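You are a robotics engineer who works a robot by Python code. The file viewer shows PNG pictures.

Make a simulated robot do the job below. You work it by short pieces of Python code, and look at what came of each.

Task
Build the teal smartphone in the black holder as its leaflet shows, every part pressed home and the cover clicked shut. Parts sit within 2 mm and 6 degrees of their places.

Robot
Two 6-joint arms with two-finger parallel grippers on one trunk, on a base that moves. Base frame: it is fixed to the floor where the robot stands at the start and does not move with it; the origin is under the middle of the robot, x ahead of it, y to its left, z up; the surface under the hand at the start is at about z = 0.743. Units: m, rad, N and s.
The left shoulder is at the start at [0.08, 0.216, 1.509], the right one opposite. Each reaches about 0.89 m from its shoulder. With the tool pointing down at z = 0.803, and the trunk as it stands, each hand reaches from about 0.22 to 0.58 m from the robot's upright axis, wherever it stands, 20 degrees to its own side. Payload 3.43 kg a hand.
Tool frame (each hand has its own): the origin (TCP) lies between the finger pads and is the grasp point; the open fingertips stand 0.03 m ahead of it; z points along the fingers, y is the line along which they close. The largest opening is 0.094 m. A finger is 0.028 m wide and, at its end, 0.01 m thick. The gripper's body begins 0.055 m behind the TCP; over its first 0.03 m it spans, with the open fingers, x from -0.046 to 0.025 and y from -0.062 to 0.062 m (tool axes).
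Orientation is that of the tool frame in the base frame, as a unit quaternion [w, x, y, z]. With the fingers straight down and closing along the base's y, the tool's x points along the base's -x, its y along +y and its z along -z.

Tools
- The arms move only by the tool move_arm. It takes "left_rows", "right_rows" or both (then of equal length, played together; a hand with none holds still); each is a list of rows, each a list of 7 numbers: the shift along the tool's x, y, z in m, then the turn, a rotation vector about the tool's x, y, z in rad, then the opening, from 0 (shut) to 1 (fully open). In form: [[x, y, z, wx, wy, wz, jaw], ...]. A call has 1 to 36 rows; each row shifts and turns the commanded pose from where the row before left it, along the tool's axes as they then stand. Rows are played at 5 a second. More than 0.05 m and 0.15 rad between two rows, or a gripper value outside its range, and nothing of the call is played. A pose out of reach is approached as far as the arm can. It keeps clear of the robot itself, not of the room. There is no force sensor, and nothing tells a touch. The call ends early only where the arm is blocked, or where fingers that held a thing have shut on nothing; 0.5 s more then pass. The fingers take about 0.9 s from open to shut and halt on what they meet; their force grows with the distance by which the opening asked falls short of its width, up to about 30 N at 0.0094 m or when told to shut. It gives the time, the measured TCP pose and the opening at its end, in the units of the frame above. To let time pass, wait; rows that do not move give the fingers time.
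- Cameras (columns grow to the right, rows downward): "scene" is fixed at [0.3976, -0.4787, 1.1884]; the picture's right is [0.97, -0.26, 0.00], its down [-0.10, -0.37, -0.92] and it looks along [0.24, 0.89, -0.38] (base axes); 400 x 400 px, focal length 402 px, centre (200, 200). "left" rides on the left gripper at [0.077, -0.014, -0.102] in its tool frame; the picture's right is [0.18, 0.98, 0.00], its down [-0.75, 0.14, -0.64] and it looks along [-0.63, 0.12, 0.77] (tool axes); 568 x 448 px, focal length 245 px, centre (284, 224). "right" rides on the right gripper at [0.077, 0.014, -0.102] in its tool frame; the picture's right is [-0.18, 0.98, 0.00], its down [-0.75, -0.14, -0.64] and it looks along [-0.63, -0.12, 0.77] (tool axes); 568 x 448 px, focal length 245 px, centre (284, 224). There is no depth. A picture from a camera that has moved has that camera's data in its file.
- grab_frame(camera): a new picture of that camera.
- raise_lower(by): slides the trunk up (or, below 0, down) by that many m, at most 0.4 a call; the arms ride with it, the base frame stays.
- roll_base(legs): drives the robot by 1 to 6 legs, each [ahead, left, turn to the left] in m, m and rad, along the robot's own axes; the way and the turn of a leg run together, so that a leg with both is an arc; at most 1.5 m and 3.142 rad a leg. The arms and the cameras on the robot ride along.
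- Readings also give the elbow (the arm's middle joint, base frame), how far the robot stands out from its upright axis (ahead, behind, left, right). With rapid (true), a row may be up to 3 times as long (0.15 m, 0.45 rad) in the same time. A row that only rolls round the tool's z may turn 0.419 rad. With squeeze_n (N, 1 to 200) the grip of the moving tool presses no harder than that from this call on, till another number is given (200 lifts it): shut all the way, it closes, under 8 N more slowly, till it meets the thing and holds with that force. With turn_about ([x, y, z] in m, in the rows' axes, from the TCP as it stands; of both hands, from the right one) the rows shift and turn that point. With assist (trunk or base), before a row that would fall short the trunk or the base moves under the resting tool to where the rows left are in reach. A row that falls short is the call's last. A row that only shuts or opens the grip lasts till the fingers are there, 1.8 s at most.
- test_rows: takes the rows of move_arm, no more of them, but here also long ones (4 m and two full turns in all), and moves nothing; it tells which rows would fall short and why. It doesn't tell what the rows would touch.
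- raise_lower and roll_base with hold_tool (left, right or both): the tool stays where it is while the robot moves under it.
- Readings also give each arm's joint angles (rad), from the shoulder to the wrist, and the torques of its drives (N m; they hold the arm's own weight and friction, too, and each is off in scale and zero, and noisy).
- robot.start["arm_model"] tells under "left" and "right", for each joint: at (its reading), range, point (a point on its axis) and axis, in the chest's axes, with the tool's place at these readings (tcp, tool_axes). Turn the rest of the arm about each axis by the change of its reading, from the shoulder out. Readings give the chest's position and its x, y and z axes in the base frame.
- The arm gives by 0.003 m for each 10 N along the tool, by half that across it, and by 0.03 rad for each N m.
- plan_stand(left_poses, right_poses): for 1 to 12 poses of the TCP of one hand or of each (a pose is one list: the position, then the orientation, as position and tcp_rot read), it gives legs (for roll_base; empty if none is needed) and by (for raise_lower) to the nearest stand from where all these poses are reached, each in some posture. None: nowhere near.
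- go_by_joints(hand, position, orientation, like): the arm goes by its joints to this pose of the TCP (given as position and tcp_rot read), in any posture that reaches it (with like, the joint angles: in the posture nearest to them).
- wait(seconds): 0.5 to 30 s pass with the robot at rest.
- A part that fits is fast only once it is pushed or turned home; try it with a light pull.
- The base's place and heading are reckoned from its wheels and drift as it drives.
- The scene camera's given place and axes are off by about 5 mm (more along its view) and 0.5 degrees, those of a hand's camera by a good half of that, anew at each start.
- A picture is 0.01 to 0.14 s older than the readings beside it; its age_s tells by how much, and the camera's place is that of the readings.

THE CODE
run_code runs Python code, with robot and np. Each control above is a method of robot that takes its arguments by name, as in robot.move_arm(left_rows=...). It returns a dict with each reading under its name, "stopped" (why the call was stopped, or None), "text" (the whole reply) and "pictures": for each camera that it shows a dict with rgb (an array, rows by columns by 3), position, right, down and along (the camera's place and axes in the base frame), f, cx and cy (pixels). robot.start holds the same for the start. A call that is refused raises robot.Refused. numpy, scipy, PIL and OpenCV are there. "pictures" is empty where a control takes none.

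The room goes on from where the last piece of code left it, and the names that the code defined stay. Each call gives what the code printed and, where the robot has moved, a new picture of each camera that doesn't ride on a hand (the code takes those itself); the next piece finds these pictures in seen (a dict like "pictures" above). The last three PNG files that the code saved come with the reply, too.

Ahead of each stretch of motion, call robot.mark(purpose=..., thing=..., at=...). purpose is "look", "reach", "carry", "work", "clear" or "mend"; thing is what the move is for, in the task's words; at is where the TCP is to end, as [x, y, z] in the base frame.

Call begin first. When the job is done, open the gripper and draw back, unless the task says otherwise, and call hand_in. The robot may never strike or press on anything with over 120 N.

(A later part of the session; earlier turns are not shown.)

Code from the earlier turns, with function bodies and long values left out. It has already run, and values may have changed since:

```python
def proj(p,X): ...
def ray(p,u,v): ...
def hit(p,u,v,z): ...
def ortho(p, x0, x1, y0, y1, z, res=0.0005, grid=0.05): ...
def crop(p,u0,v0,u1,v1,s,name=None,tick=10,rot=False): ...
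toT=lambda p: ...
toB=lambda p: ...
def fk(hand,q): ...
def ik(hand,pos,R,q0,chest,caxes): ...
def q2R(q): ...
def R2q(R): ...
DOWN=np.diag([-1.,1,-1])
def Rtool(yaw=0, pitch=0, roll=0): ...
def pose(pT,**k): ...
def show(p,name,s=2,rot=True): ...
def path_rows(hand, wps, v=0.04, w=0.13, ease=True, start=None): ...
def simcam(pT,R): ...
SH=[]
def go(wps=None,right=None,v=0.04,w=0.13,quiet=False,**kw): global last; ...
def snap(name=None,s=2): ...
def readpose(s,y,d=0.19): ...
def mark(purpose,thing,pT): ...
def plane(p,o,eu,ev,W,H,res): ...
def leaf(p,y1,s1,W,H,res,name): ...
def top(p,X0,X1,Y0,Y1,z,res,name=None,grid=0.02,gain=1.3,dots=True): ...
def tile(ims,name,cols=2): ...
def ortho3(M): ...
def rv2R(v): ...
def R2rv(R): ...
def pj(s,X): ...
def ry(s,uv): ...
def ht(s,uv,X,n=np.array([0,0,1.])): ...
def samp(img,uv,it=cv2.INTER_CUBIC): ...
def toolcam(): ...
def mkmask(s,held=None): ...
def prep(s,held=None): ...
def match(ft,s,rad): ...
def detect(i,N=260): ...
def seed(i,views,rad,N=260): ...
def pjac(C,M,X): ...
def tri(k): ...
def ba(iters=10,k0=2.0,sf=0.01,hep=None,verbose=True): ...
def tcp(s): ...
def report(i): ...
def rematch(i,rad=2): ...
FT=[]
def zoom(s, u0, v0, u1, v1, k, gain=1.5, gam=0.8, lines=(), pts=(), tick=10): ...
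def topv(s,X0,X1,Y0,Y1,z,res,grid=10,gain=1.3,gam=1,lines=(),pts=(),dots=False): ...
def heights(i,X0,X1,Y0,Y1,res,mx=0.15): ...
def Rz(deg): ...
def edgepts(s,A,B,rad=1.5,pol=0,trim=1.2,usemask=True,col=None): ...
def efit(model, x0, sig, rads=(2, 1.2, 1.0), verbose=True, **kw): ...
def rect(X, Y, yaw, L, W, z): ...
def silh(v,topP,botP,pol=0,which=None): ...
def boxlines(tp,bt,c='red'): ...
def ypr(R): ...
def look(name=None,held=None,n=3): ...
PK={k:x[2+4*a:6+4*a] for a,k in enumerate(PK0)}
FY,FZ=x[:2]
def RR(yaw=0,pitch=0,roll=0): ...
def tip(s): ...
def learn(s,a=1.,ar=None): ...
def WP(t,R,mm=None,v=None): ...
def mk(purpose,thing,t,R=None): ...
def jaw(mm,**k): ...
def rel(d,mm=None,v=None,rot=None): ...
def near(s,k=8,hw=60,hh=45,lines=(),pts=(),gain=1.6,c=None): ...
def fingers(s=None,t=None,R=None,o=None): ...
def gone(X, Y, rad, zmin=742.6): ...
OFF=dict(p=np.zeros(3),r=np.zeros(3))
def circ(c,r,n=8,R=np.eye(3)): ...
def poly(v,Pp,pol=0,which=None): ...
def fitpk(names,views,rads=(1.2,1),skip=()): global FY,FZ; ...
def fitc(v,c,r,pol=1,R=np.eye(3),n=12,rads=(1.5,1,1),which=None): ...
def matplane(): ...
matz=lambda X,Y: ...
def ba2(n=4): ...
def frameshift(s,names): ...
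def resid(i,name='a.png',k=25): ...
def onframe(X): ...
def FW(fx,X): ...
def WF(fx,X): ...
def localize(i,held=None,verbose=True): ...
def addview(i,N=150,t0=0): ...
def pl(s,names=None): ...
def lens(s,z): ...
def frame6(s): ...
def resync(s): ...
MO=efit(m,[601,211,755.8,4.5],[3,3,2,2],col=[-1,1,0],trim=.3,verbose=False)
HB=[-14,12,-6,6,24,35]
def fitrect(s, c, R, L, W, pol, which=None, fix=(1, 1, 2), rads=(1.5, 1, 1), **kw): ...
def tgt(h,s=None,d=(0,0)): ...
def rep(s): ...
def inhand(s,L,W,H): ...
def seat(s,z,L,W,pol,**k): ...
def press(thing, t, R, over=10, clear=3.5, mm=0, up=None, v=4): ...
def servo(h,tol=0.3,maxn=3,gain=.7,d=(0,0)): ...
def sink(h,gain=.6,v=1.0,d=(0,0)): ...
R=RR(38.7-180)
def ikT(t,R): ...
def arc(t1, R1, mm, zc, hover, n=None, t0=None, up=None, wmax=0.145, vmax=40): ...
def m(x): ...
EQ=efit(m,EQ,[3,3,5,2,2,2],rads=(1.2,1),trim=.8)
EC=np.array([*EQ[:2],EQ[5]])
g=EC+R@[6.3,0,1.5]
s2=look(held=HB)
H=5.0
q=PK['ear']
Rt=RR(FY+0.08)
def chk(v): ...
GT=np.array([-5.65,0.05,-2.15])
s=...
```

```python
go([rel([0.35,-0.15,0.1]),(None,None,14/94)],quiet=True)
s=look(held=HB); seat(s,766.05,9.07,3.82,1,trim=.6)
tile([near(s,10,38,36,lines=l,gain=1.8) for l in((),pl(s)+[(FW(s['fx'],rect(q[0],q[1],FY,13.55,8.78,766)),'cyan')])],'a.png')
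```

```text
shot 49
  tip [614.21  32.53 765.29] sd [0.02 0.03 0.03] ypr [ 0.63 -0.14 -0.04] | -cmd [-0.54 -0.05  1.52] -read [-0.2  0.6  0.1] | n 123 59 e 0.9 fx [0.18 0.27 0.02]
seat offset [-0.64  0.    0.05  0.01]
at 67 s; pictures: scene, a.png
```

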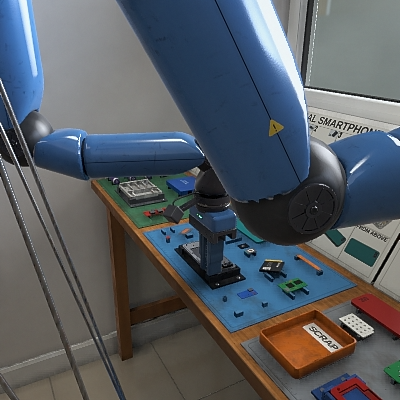

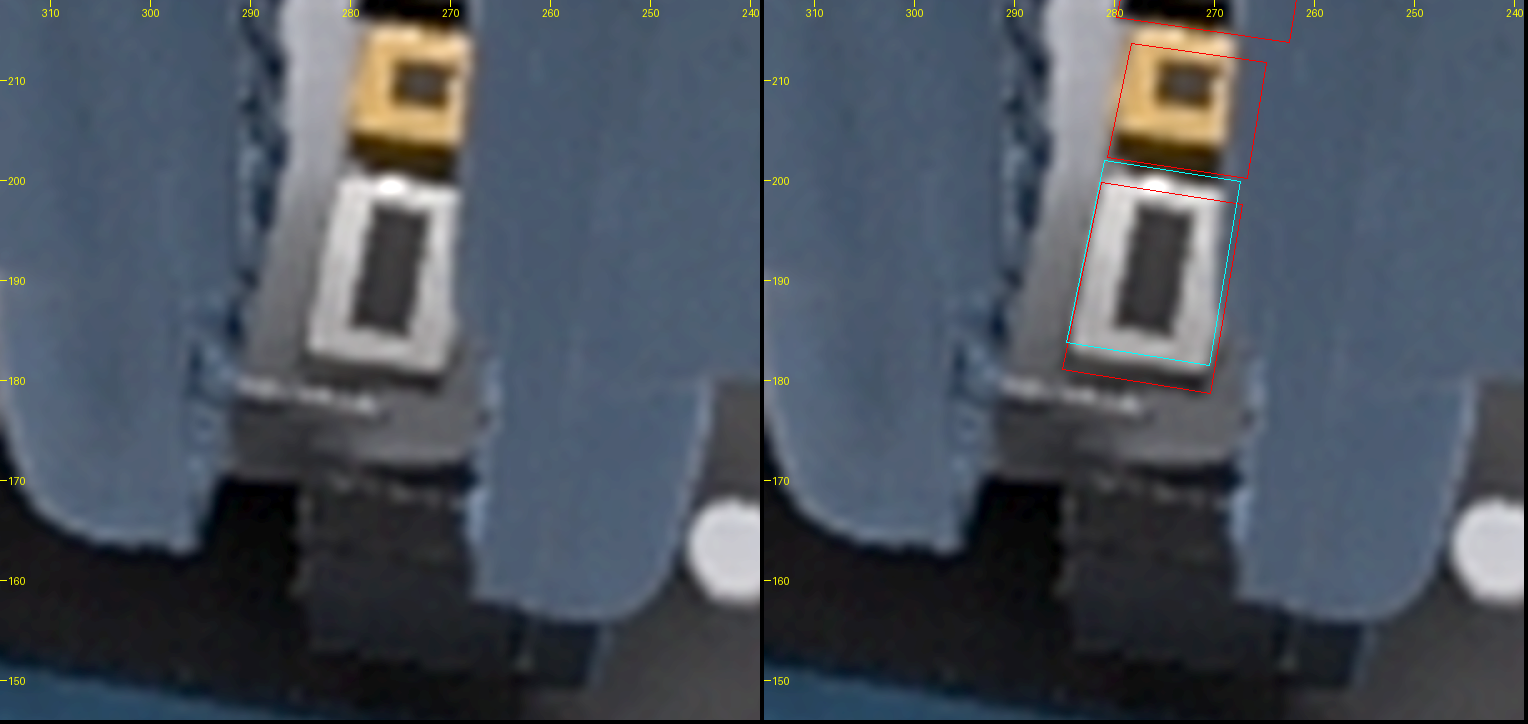

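```python
gone(620.3,32.4,9,757)
OFF['p']=np.array([-0.2,-0.1,0.9])
s=press('earpiece',[614.2,32.6,765.9],RR(0.7,-0.7),up=5,over=12,v=5)
def m(x):
    out=[]
    for v in(5,6,7,8): out+=poly(v,circ(x[:3],x[3],12),1)
    return out
MO=efit(m,MO,[3,3,2,2],col=[-1,1,0],trim=.3,verbose=False); print(MO)
R=RR(0.7); g=MO[:3]+R@[-6,0,1.7]
mk('reach','vibration motor',g,R)
go(arc(g,R,20,783,8),w=0.149)
s=look('a.png'); near(s,8,60,50,lines=fingers(s)+[(circ(MO[:3],MO[3],20),'blue')]).save('b.png')
```

```text
shot 50
  tip [615.06  32.27 765.74] sd [0.02 0.02 0.03] ypr [ 0.68 -0.07  0.14] | -cmd [ 0.66 -0.43 12.74] -read [-0.3 -0.4 -0.5] | n 133 61 e 0.9 fx [ 0.06  0.23 -0.06]
  torque [-0.2 -8.6  0.1 -8.3  0.5  1.4 -0. ] None 0.0
[600.87175272 212.29440065 755.68136003   4.22562572]
left t 71.5 n 11 T [0.6075 0.2126 0.7915] err mm [0.4 0.2 0.6] deg [-0.11  0.01  0.04] open 0.0204  
shot 51
  tip [606.82 212.59 762.22] sd [0.07 0.07 0.15] ypr [ 0.76 -0.2  -0.14] | -cmd [-0.25  0.12  1.14] -read [-0.7  1.  -0.8] | n 28 57 e 1.14 fx [0.17 0.37 0.07]
at 72 s; pictures: scene, a.png, b.png
```

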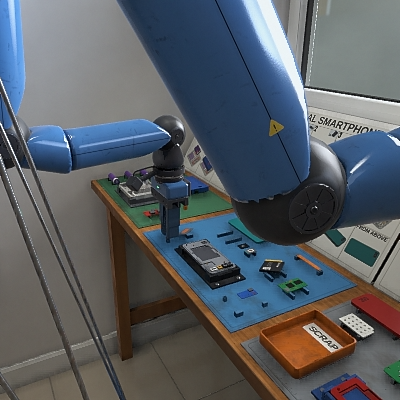

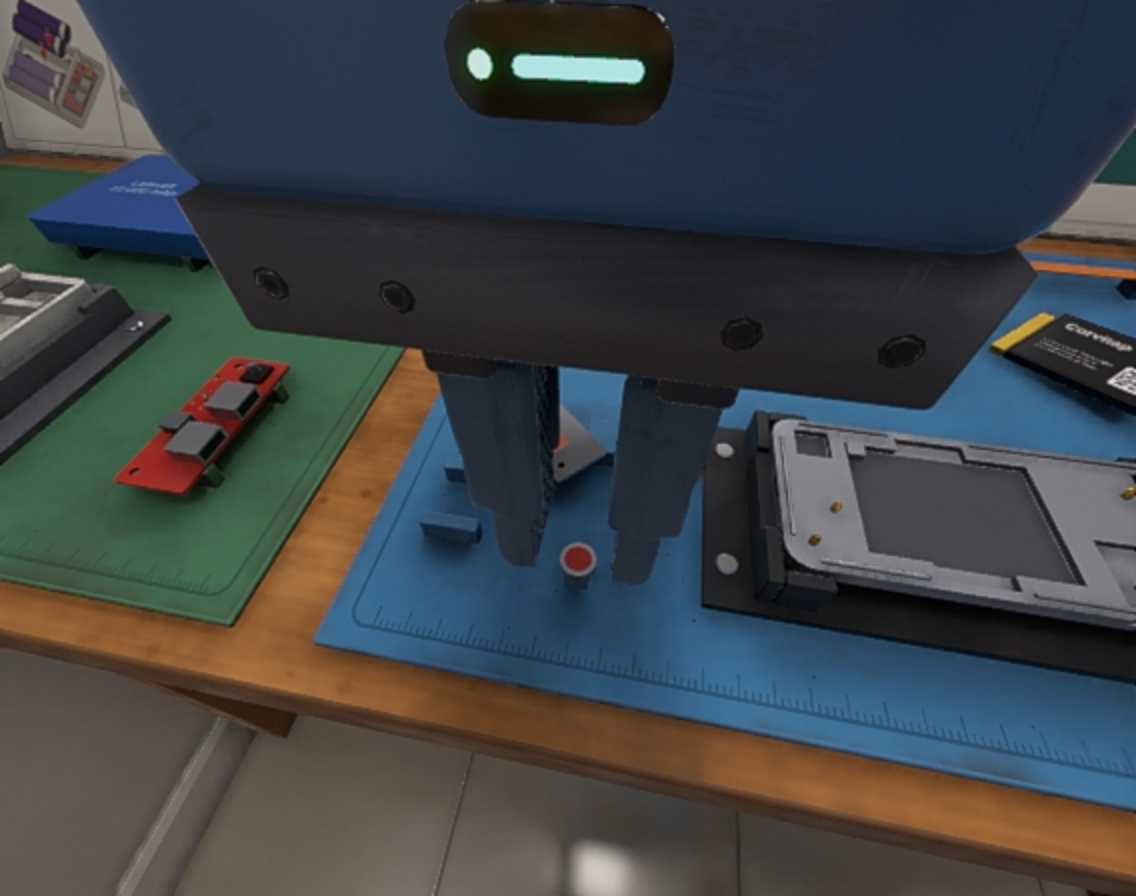

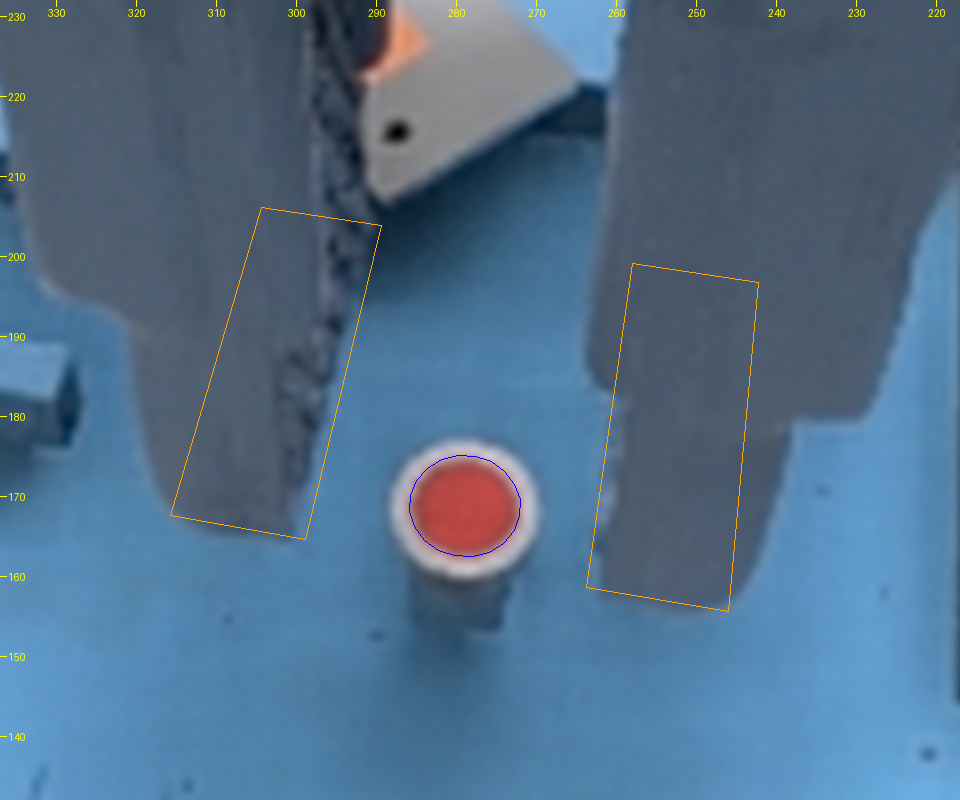

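```python
print(addview(51)); ba2(3)
def red(v,c):
    x=efit(lambda x:poly(v,circ(np.array(c)+[x[0],x[1],0],x[2],12),1),[0,0,4.2],[3,3,.3],rads=(2,1,1),trim=0.2,usemask=False,verbose=False,col=[-1,1,0]); return np.array(c)+[x[0],x[1],0]
print(red(s,MO[:3]),tip(s)[0])
g=MO[:3]+R@[-5.5,0,1.2]
learn(s); go([WP(g+[0,0,2.5],R,20.4,8),WP(g,R,20.4,1.3)])
s=look()
if abs(tip(s)[0][2]-(MO[2]-1.4))>0.35: go([rel([0,0,.8*(MO[2]-1.4-tip(s)[0][2])])],quiet=True); s=look()
jaw(0,squeeze_n=8); s2=look(held=HB)
for v in(s,s2): t,Rr=tip(v); print(Rr.T@(red(v,MO[:3])-t))
tile([near(v,10,38,36,lines=[(circ(MO[:3],MO[3],20),'blue')],gain=1.6) for v in(s,s2)],'a.png')
```

```text
33
obs 9147 med e 0.63 px 0.109 out 0.02 HE [  75.55  -10.14 -100.3 ] [0.02 0.02 0.02] [-0.09  0.06  0.14] f 244.9 0.01
gauge [-0.27  0.02 -0.02] [0.005 0.041 0.013] 0.9995
[600.75944258 212.28310724 755.68136003] [606.81379427 212.65409863 762.23703936]
left t 72.6 n 3 T [0.6076 0.2128 0.7837] err mm [1.  0.7 0.6] deg [-0.07 -0.28  0.23] open 0.0204  
shot 52
  tip [606.26 212.79 753.86] sd [0.04 0.03 0.11] ypr [0.77 0.25 0.05] | -cmd [-0.37  0.62  0.54] -read [ 0.   0.1 -0.4] | n 53 50 e 0.91 fx [0.08 0.35 0.  ]
shot 53
  tip [606.59 212.47 754.54] sd [0.03 0.03 0.1 ] ypr [0.78 0.2  0.03] | -cmd [-0.04  0.29  0.88] -read [ 0.   0.2 -0.3] | n 53 53 e 1.0 fx [0.13 0.39 0.03]
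left t 74.4 n 1 T [0.6071 0.2128 0.7843] err mm [0.6 0.7 0.8] deg [-0.07 -0.28  0.23] open 0.0099  
shot 54
  tip [606.37 212.87 754.62] sd [0.04 0.04 0.11] ypr [0.77 0.21 0.06] | -cmd [-0.26  0.7   0.96] -read [ 0.   0.2 -0.2] | n 51 54 e 0.84 fx [0.11 0.36 0.  ]
[ 5.75398696  0.02380611 -1.16271796]
[ 5.70045088  0.08054814 -1.08212717]
at 74 s; pictures: scene, a.png
```

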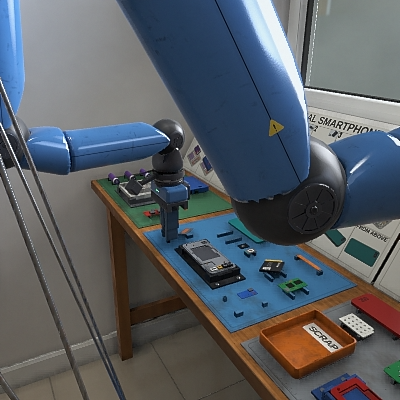

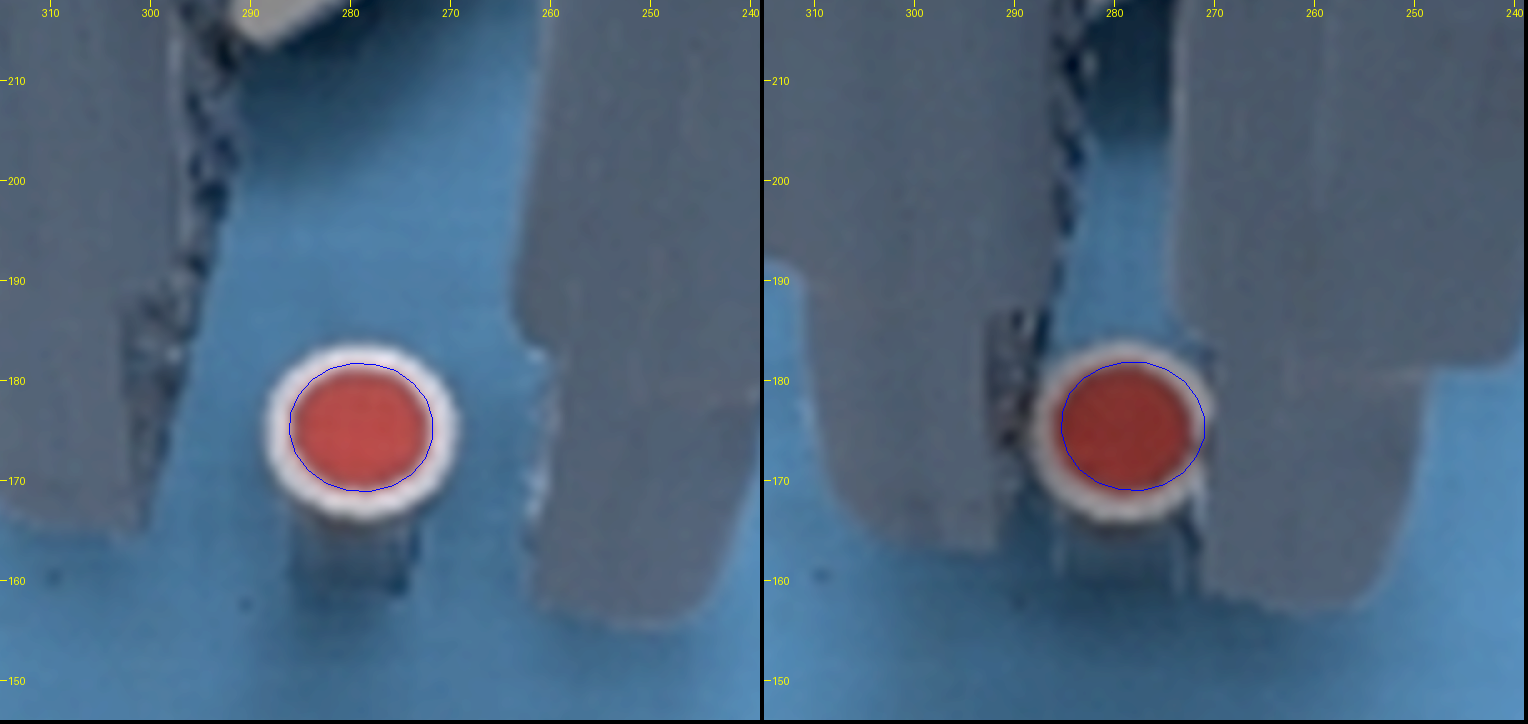

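```python
gone(601,212.3,9,750)
GT=np.array([5.7,0.08,-1.08]); H=4.5; G=GT+[0,0,H]; q=PK['motor']; Rt=RR(FY)
mk('carry','vibration motor',tgt(-1))
go([rel([0,0,2],None,1)],squeeze_n=6)
s=look(held=HB)
def chk(v): t,Rr=tip(v); print('in tool',(Rr.T@(red(v,t+Rr@GT)-t)).round(2))
chk(s); near(s,10,38,36).save('a.png')
```

```text
left t 75.4 n 2 T [0.6065 0.2124 0.7876] err mm [-0.   0.3  2.1] deg [ 0.06 -0.06  0.12] open 0.0099  
shot 55
  tip [606.42 212.87 756.5 ] sd [0.04 0.04 0.12] ypr [ 0.79  0.14 -0.  ] | -cmd [-0.21  0.7   0.84] -read [0.1 1.2 0.7] | n 52 55 e 0.88 fx [0.13 0.43 0.05]
in tool [ 5.7   0.1  -1.08]
at 75 s; pictures: scene, a.png
```

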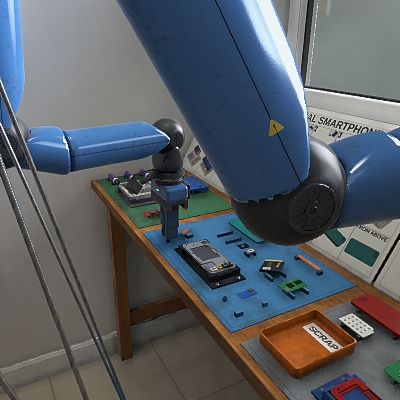

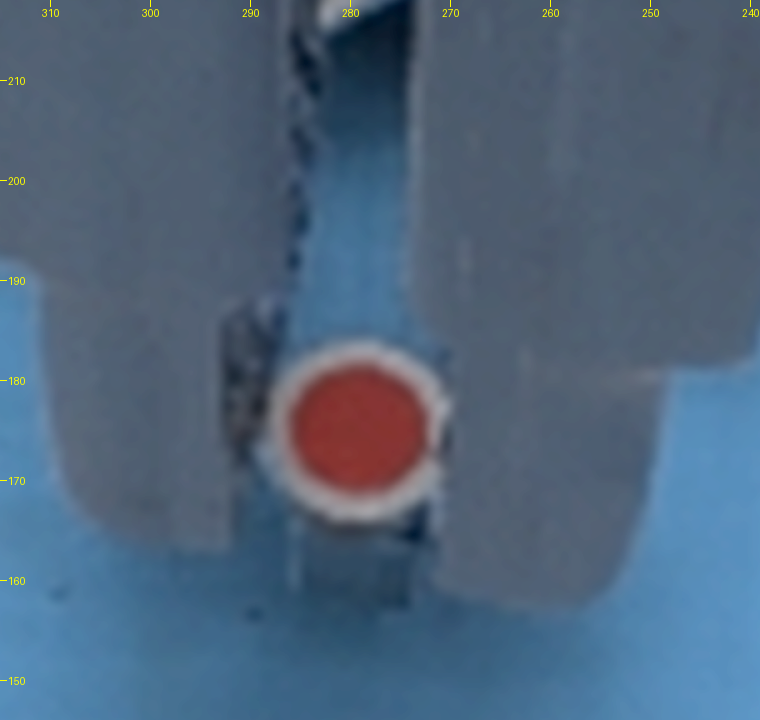

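```python
OFF['p']=np.array([0.0,0.0,0.9])
go(arc(tgt(0),Rt,None,780,2.5,vmax=28),w=0.149)
s=look(held=HB); rep(s); chk(s); print(frameshift(s,['batt']).round(2))
tile([near(s,8,48,45,lines=l,gain=1.8) for l in((),pl(s))],'a.png')
```

```text
left t 77.5 n 8 T [0.662  0.1401 0.8003] err mm [ 0.4 -0.   2.4] deg [ 0.05 -0.18  0.23] open 0.0099  
shot 56
  tip [662.04 140.09 769.51] sd [0.02 0.03 0.04] ypr [0.79 0.21 0.08] | -cmd [ 0.34 -0.1   1.38] -read [-0.5  1.7  0.1] | n 115 35 e 1.44 fx [0.11 0.28 0.01]
  part - place [0.32 0.06 2.96] dyaw [ 0.08 -0.2   0.08]
in tool [ 5.76  0.05 -1.08]
[ 0.1   0.2  -0.05]
at 77 s; pictures: scene, a.png
```

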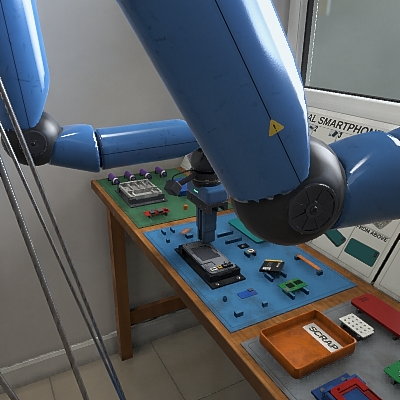

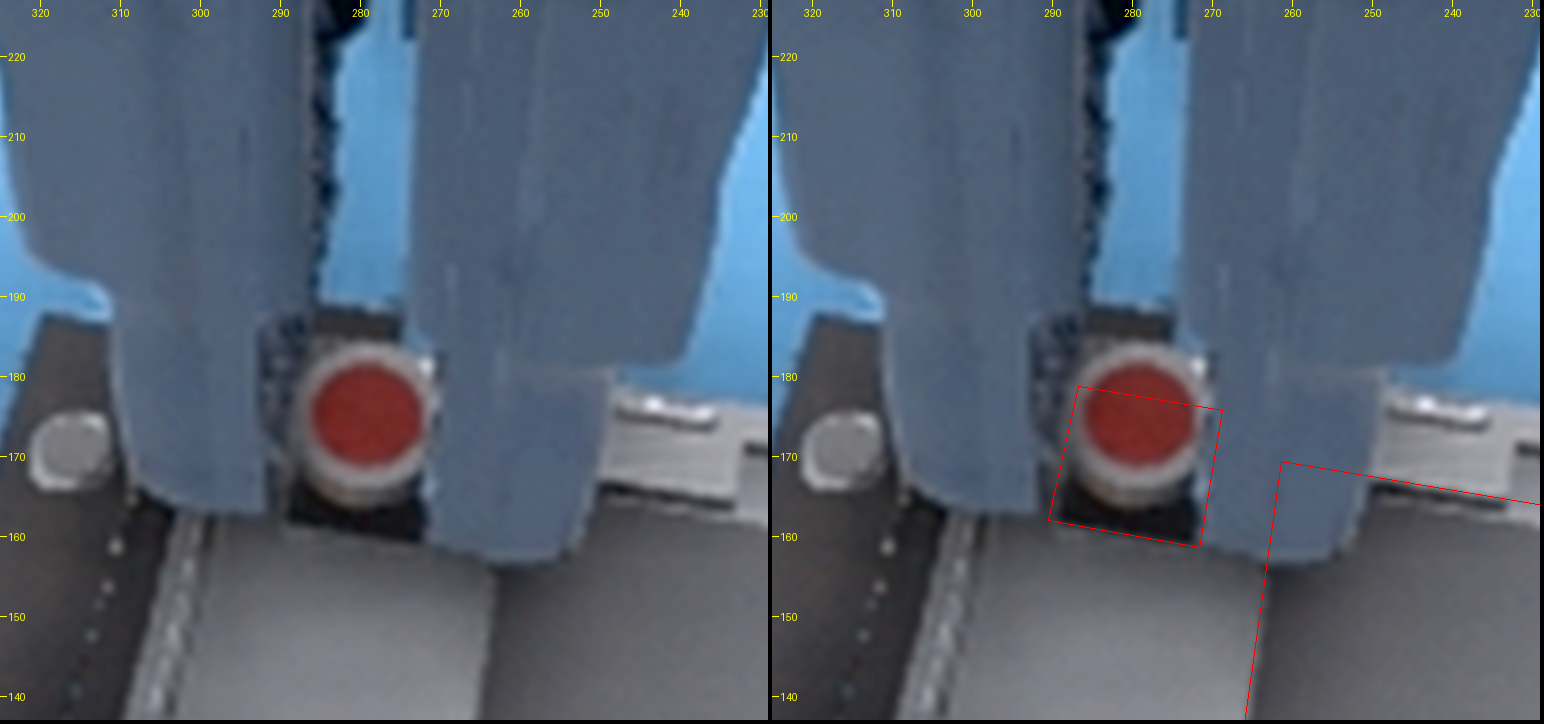

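```python
if servo(0.8,tol=0.35):
    s=sink(-1.3); chk(s)
    if rep(s)[2]<-0.6:
        jaw(15,quiet=True); s=look(held=HB)
        print('seat',WF(s['fx'],red(s,FW(s['fx'],[q[0],q[1],765.5])))-[q[0],q[1],0])
tile([near(s,8,48,45,lines=l,gain=1.8) for l in((),pl(s))],'a.png')
```

```text
shot 57
  tip [661.43 140.49 766.89] sd [0.02 0.03 0.04] ypr [0.77 0.16 0.1 ] | -cmd [-0.05  0.35  0.93] -read [0.  0.  1.7] | n 105 31 e 1.3 fx [ 0.11  0.23 -0.03]
  part - place [-0.32  0.53  0.35] dyaw [ 0.1  -0.16  0.06]
shot 58
  tip [661.28 140.57 766.89] sd [0.02 0.03 0.04] ypr [0.78 0.19 0.1 ] | -cmd [-0.42  0.8   0.62] -read [0.1 0.1 1.7] | n 108 32 e 1.25 fx [0.11 0.25 0.02]
  part - place [-0.43  0.58  0.35] dyaw [ 0.1  -0.19  0.07]
shot 59
  tip [662.4  140.14 767.67] sd [0.02 0.03 0.04] ypr [0.78 0.22 0.09] | -cmd [0.39 0.77 1.07] -read [-0.3  0.1 -0.5] | n 112 36 e 1.29 fx [0.11 0.29 0.04]
  part - place [0.71 0.09 1.12] dyaw [ 0.09 -0.22  0.07]
at 79 s; pictures: scene, a.png
```

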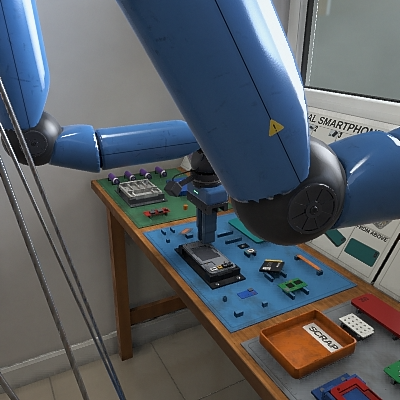

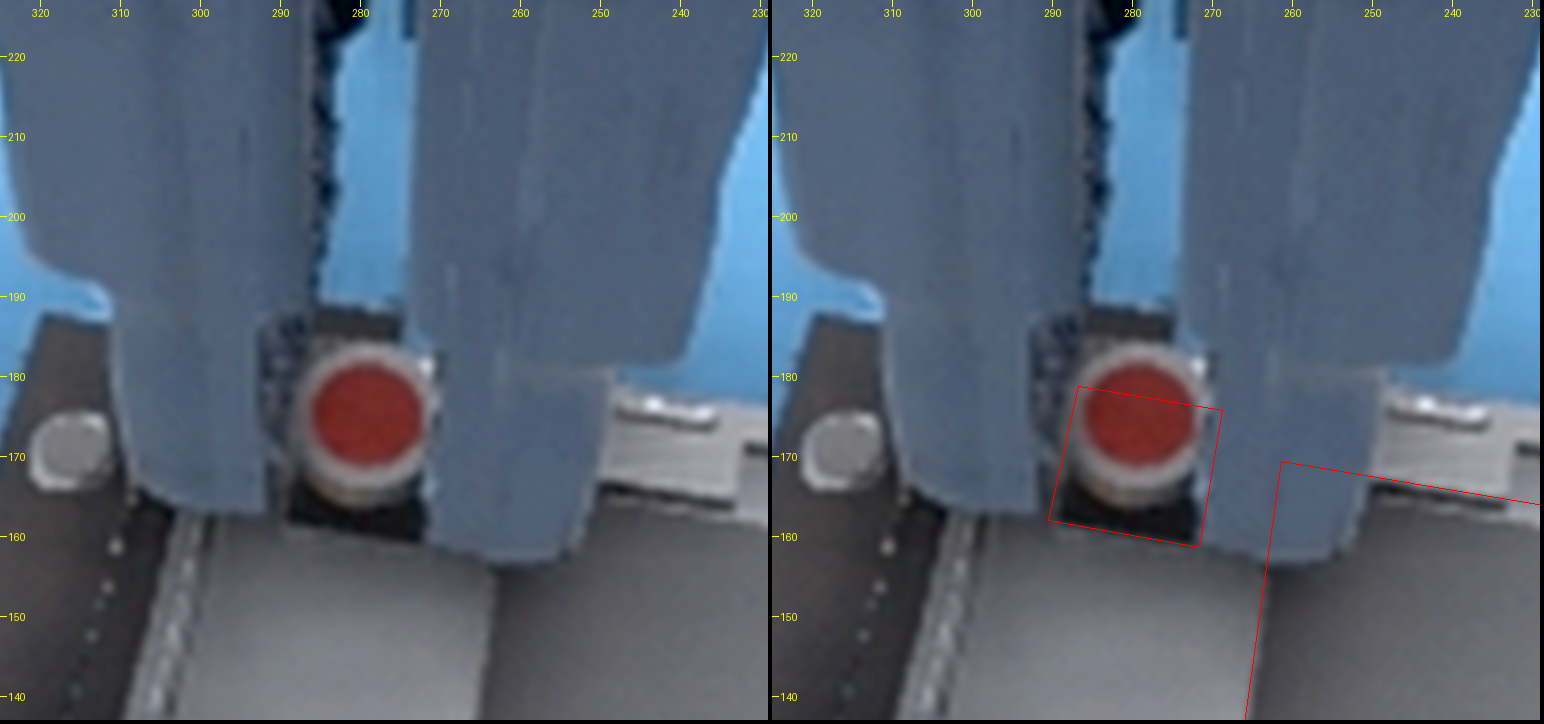

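```python
s=sink(-1.4,gain=.7); chk(s)
if rep(s)[2]<-0.6:
    jaw(15,quiet=True); s=look(held=HB)
    print('seat',WF(s['fx'],red(s,FW(s['fx'],[q[0],q[1],765.5])))-[q[0],q[1],0])
tile([near(s,8,48,45,lines=l,gain=1.8) for l in((),pl(s))],'a.png')
```

```text
shot 60
  tip [661.62 139.73 765.47] sd [0.02 0.03 0.04] ypr [0.79 0.17 0.1 ] | -cmd [0.12 0.44 1.4 ] -read [-0.3  0.2  1. ] | n 110 37 e 1.32 fx [ 0.15  0.23 -0.  ]
  part - place [-0.15 -0.24 -1.07] dyaw [ 0.1  -0.17  0.08]
  open 0.0099 None [-0.53, 6.84, -0.86, 5.8, 0.23, -0.3, -0.05]
in tool [ 5.74  0.03 -1.08]
  part - place [-0.15 -0.24 -1.07] dyaw [ 0.1  -0.17  0.08]
shot 61
  tip [661.86 139.53 765.35] sd [0.02 0.03 0.04] ypr [0.78 0.17 0.1 ] | -cmd [0.35 0.23 1.28] -read [-0.2  0.1  0.9] | n 108 24 e 1.25 fx [0.22 0.26 0.05]
seat [ -0.1176366   -0.08203568 765.5       ]
at 81 s; pictures: scene, a.png
```

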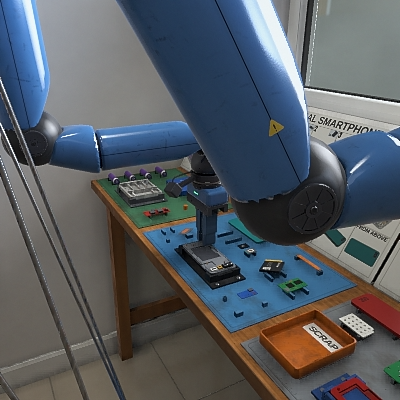

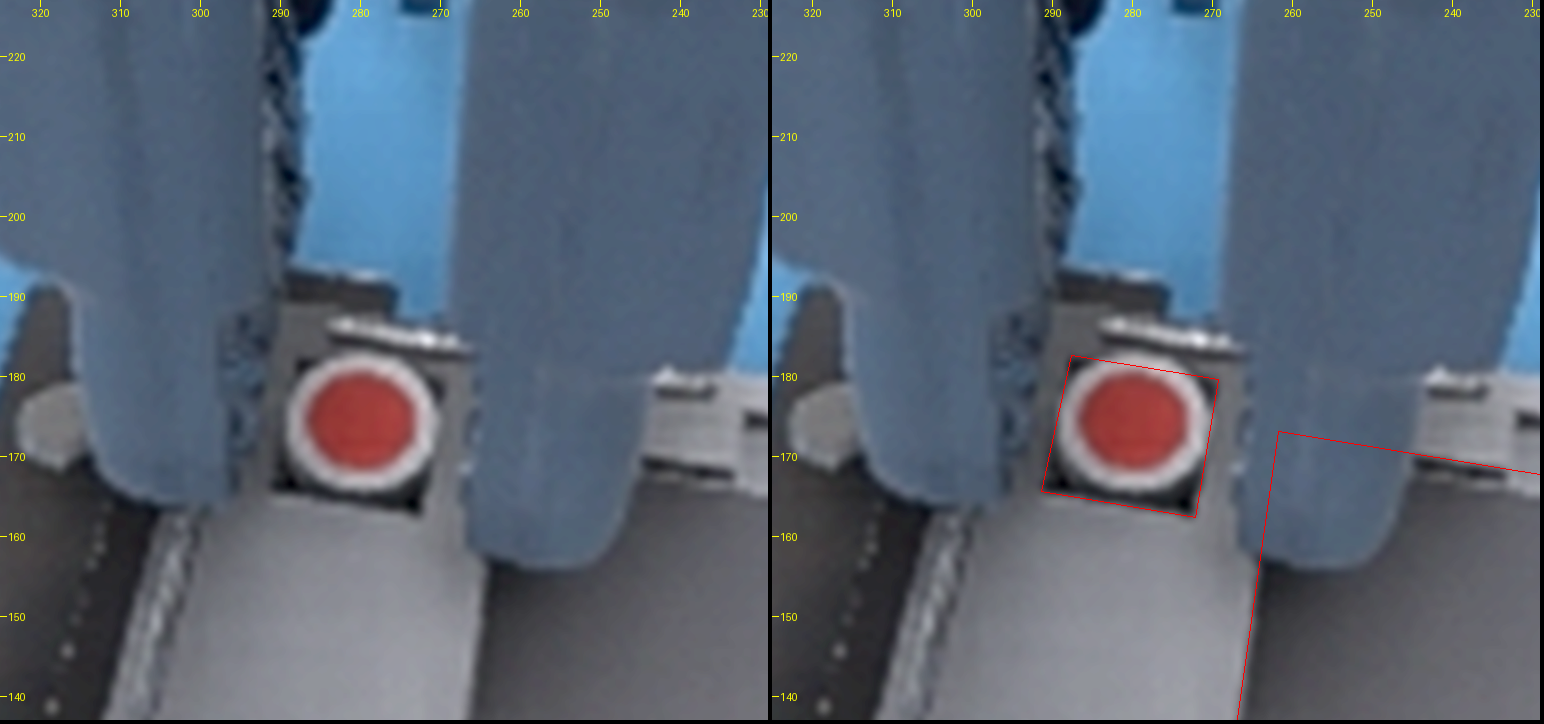

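```python
gone(656,139.7,9,757); print(addview(56)); ba2(3)
OFF['p']=np.array([0.1,0.2,1.1])
s=press('vibration motor',[668.6,139.4,766.2],RR(0.7,3),up=5,over=11,v=5)
show(s,'a.png')
tile([topv(v,700,775,-95,-45,752.4,0.1,5) for v in(3,4,10)],'b.png',3)
```

```text
46
obs 10148 med e 0.65 px 0.113 out 0.02 HE [  75.54  -10.14 -100.3 ] [0.02 0.02 0.02] [-0.08  0.04  0.12] f 244.9 0.01
gauge [-0.28  0.09  0.02] [ 0.007  0.077 -0.003] 0.9997
shot 62
  tip [669.38 138.81 765.96] sd [0.02 0.03 0.03] ypr [0.77 3.36 0.28] | -cmd [ 0.88 -0.39 11.86] -read [ 0.3  0.9 -0.8] | n 150 32 e 0.8 fx [ 0.38  0.26 -0.05]
  torque [-0.3 -7.5  0.  -6.8  0.3  0.2 -0. ] None 0.0002
at 82 s; pictures: scene, a.png, b.png
```

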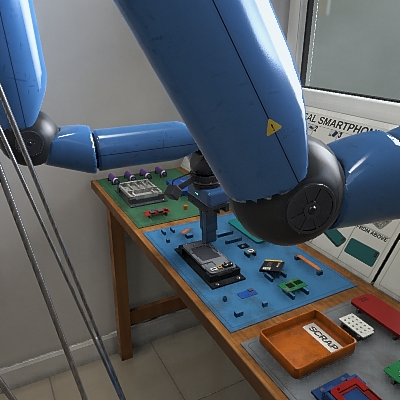

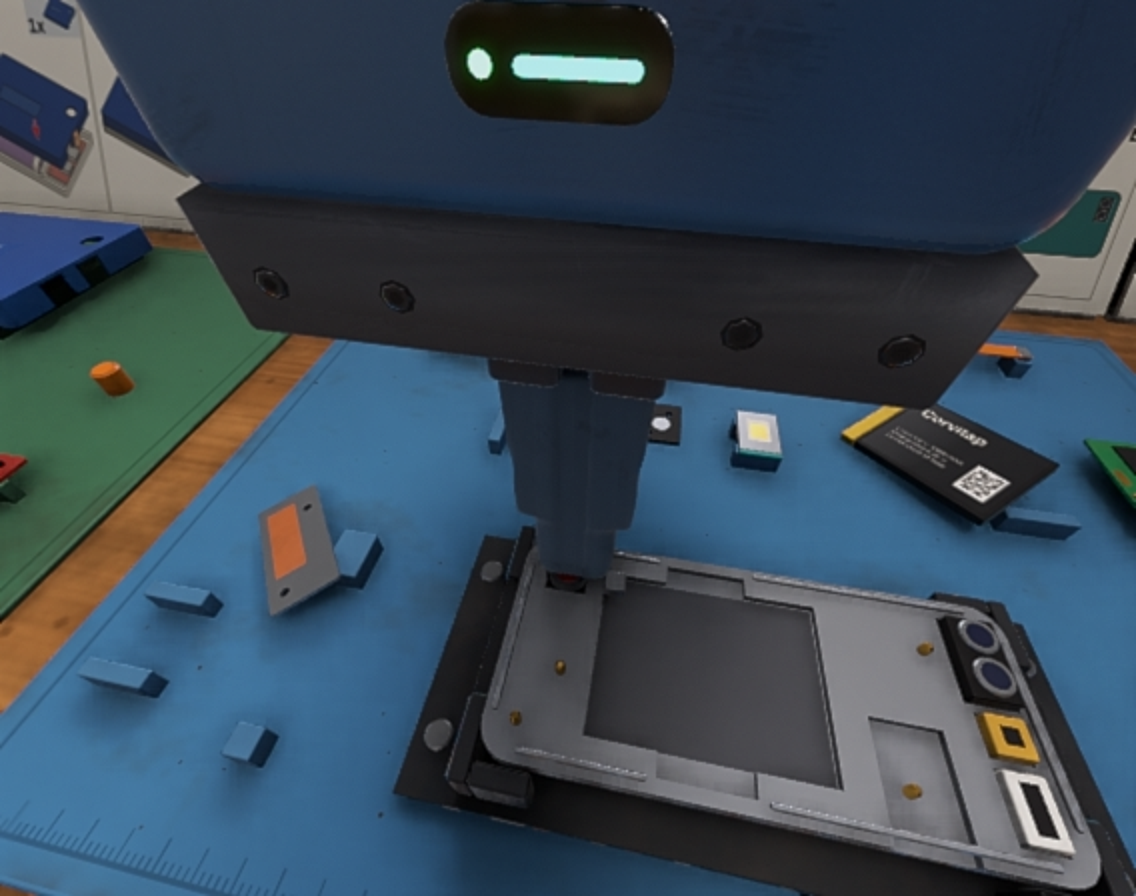

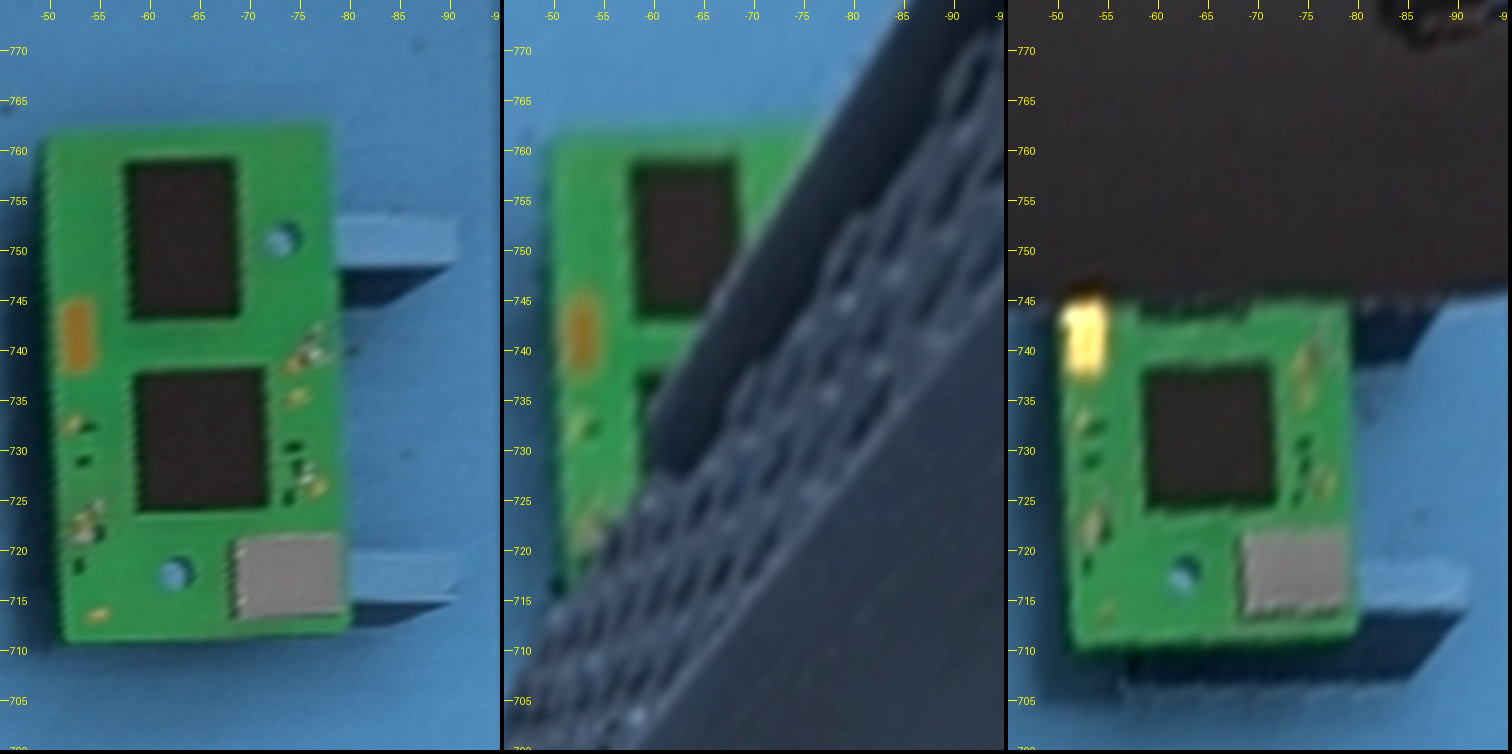

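```python
R=RR(-88); g=np.array([736.8,-63.5,751.0])
mk('reach','main board',g,R); print(ikT(g,R))
OFF['p']=np.array([0,0,0.8])
go(arc(g,R,62,785,12),w=0.149)
s=look('a.png'); print(addview(63)); ba2(3)
tile([topv(v,700,775,-95,-35,752.4,0.08,5) for v in(3,63)],'b.png',2)
```

```text
(array([-0.54,  0.35,  0.  ,  1.1 ,  0.  , -1.45, -1.  ]), np.float64(0.0), np.float64(0.56))
left t 85.2 n 15 T [ 0.7373 -0.0637  0.7936] err mm [ 0.6 -0.1  1.6] deg [ 0.23 -0.25  0.01] open 0.0616  
shot 63
  tip [736.75 -64.9  763.5 ] sd [0.06 0.04 0.16] ypr [-88.09  -0.03   0.61] | -cmd [-0.05 -1.4   1.3 ] -read [ 0.6 -1.   0.1] | n 28 0 e 1.64 fx [ 0.38  0.26 -0.05]
57
obs 10454 med e 0.65 px 0.114 out 0.02 HE [  75.54  -10.14 -100.3 ] [0.02 0.02 0.02] [-0.09  0.04  0.12] f 244.9 0.01
gauge [-0.24  0.05 -0.04] [ 0.005  0.055 -0.001] 0.9999
at 85 s; pictures: scene, a.png, b.png
```

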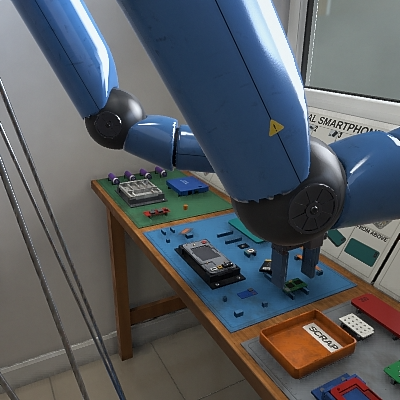

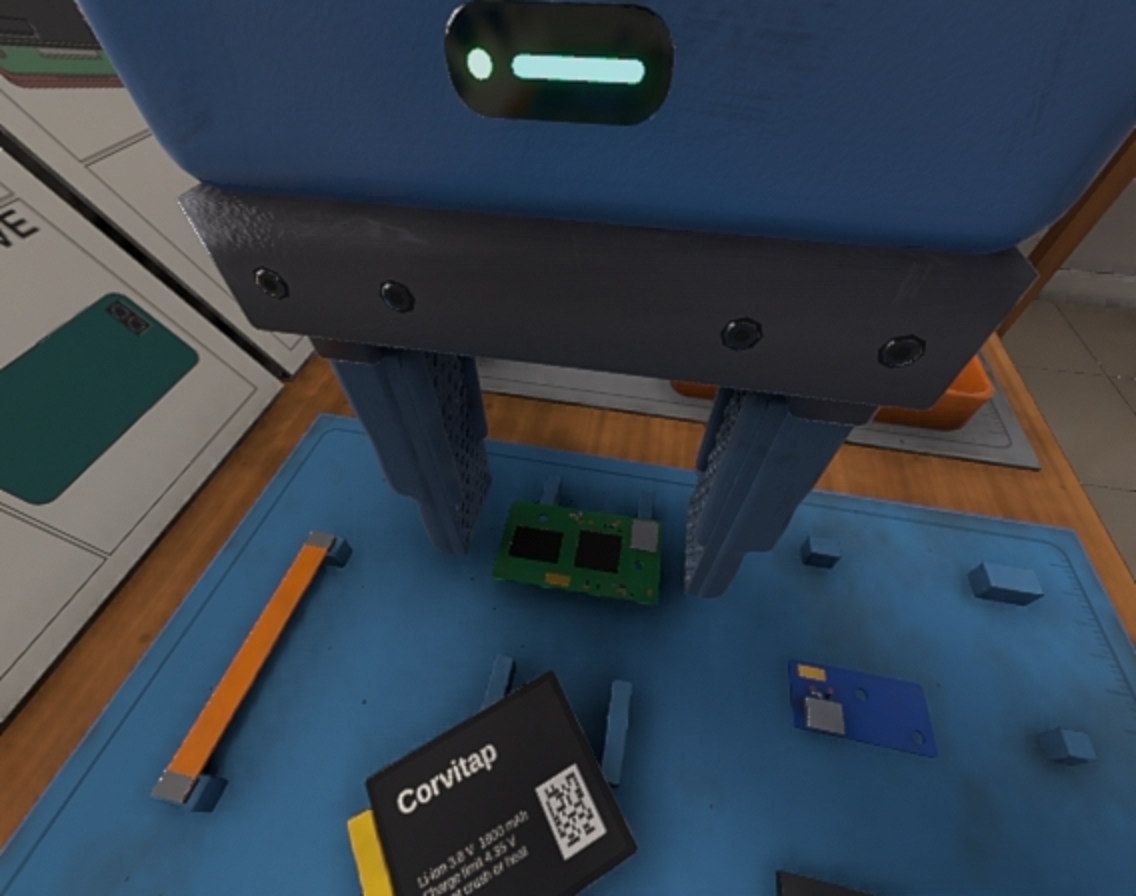

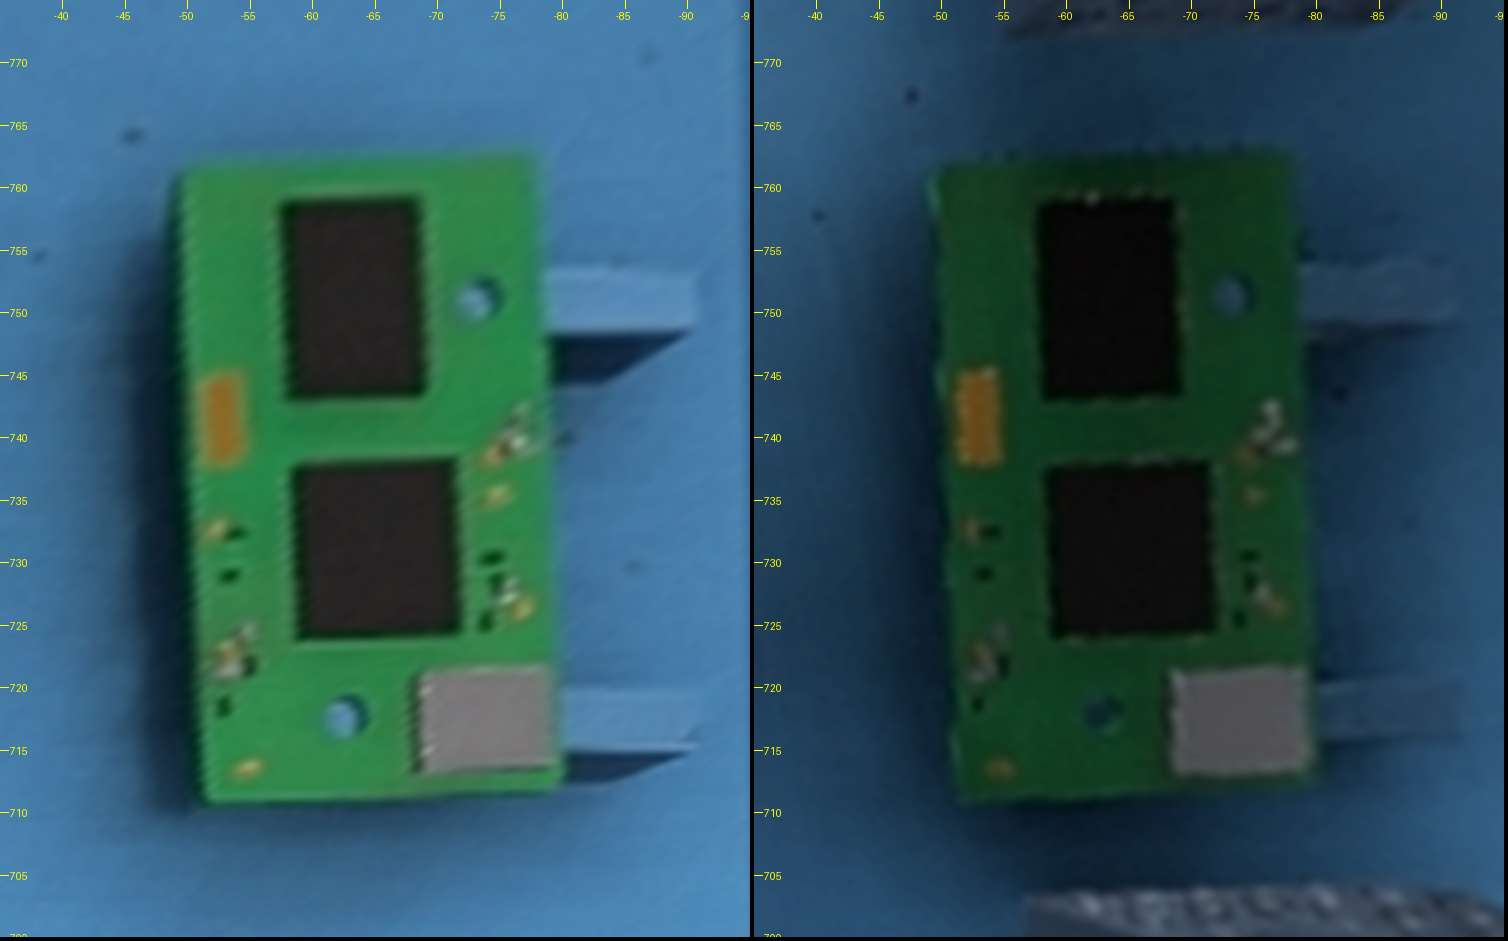

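```python
def m(x):
    out=[]
    for v in(3,4,10,12,63): out+=silh(v,rect(*x[:5],x[5]),rect(*x[:5],x[6]),1)
    return out
MB=efit(m,[736.8,-65,2,50.7,28.3,752.4,751],[3,3,5,2,2,2,2],col=[0,-1,.8],rads=(1.5,1))
def fitR(x0,views,pol,sig=(2,2,3,2,2,2),**k):
    k.setdefault('rads',(1.5,1,1)); return efit(lambda x:sum([poly(v,rect(*x),pol) for v in views],[]),x0,sig,**k)
CH1=fitR([751.2,-63.4,2,16,11,752.4],(3,4,63),1,col=[0,1,0]); CH2=fitR([731.2,-65.3,2,14,13.3,752.4],(3,10,12,63),1,col=[0,1,0])
PAD=fitR([741.6,-52.9,2,7.4,3.6,752.4],(3,4,63,62),-1,col=[1,0,0],trim=.8); CAN=fitR([717.5,-74,2,8.3,10.6,752.4],(3,10,12,63),-1,col=[1,0,0])
for k in SH[63]['obs']:
    f=FT[k]
    if f['X'][1]<-48 and 700<f['X'][0]<770 and f['cov'][2,2]<.3: print(f['X'].round(1),np.sqrt(f['cov'][2,2]).round(2),f['nv'],round(f['chi'],1))
tile([zoom(SH[v],*(pj(SH[v],[716,-70,750])-[40,25]),*(pj(SH[v],[716,-70,750])+[40,25]),9) for v in(10,12,26,3)],'a.png')
print(tip(SH[63])[0],ypr(tip(SH[63])[1])); MP=matplane()
```

```text
fit [736.96 -65.02   2.28  51.21  28.8  751.49 752.09] sd [0.03 0.04 0.04 0.06 0.08 0.04 0.1 ]
   edge res px [(0.01, 34), (0.03, 88), (0.13, 43), (0.05, 91), (0.07, 9), (0.09, 12), None, None, None, (0.07, 25), (-0.03, 38), (-0.04, 27), None, (0.03, 23), (-0.02, 38), (0.02, 24), (-0.03, 38), (-0.04, 81), (-0.08, 40), (-0.01, 73)]
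fit [751.09 -63.32   2.12  15.97  11.23 752.41] sd [0.04 0.07 0.21 0.05 0.04 0.11]
   edge res px [(-0.12, 12), (-0.07, 23), (-0.01, 13), (0.0, 23), None, None, None, None, (0.08, 14), (0.04, 23), (0.02, 14), (0.0, 22)]
fit [730.95 -64.95   2.23  14.16  13.24 752.66] sd [0.03 0.04 0.18 0.04 0.03 0.06]
   edge res px [(-0.03, 16), (-0.03, 24), (-0.12, 18), (0.01, 25), (-0.24, 15), (0.05, 11), (-0.16, 16), (-0.03, 12), (-0.22, 14), (-0.05, 11), (-0.09, 16), (-0.02, 11), (0.26, 17), (0.04, 21), (0.4, 17), (-0.01, 20)]
fit [741.64 -52.84   3.97   7.67   4.22 751.94] sd [0.05 0.07 0.81 0.07 0.07 0.09]
   edge res px [(0.03, 4), (-0.02, 12), (-0.09, 5), (-0.07, 12), None, None, None, None, (0.16, 5), (0.82, 5), (0.02, 5), (0.14, 11), (-0.53, 4), (-0.25, 9), (-0.18, 4), (-0.2, 7)]
fit [717.34 -73.26   2.27   8.12  10.37 753.28] sd [0.03 0.05 0.33 0.04 0.05 0.05]
   edge res px [(0.03, 14), (0.03, 16), (0.1, 14), (0.28, 16), (0.13, 10), (0.11, 7), (0.05, 13), (0.14, 7), (0.13, 9), (0.02, 6), (0.13, 13), (-0.1, 7), (-0.09, 12), (-0.12, 11), (-0.24, 12), (-0.35, 10)]
[726.4 -71.  752.4] 0.14 13.0 0.4
[725.3 -59.5 752.4] 0.12 14.0 0.5
[758.9 -57.8 751.9] 0.17 4.0 0.8
[721.2 -69.3 752.8] 0.21 4.0 1.1
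[744.7 -68.3 752.1] 0.32 2.0 0.3
[724.8 -59.6 752.1] 0.19 3.0 0.8
[758.4 -59.1 751.4] 0.27 3.0 0.9
[737.8 -70.3 752.7] 0.4 2.0 0.7
[743.8 -58.9 752.3] 0.52 2.0 1.2
[726.  -71.4 752.5] 0.19 4.0 1.1
[736.9 -59.4 752.8] 0.31 2.0 1.1
[752.2 -73.6 751. ] 0.52 2.0 0.8
[748.8 -88.9 750.8] 0.49 2.0 0.4
[735.4 -75.3 752.7] 0.45 2.0 1.1
[725.3 -54.6 752.8] 0.23 4.0 0.6
[736.72048936 -64.97667345 763.35461694] [-88.14702238  -0.3185685    0.44944539]
mat 67 [742.213  -0.014  -0.04 ] 0.04
at 85 s; pictures: a.png
```

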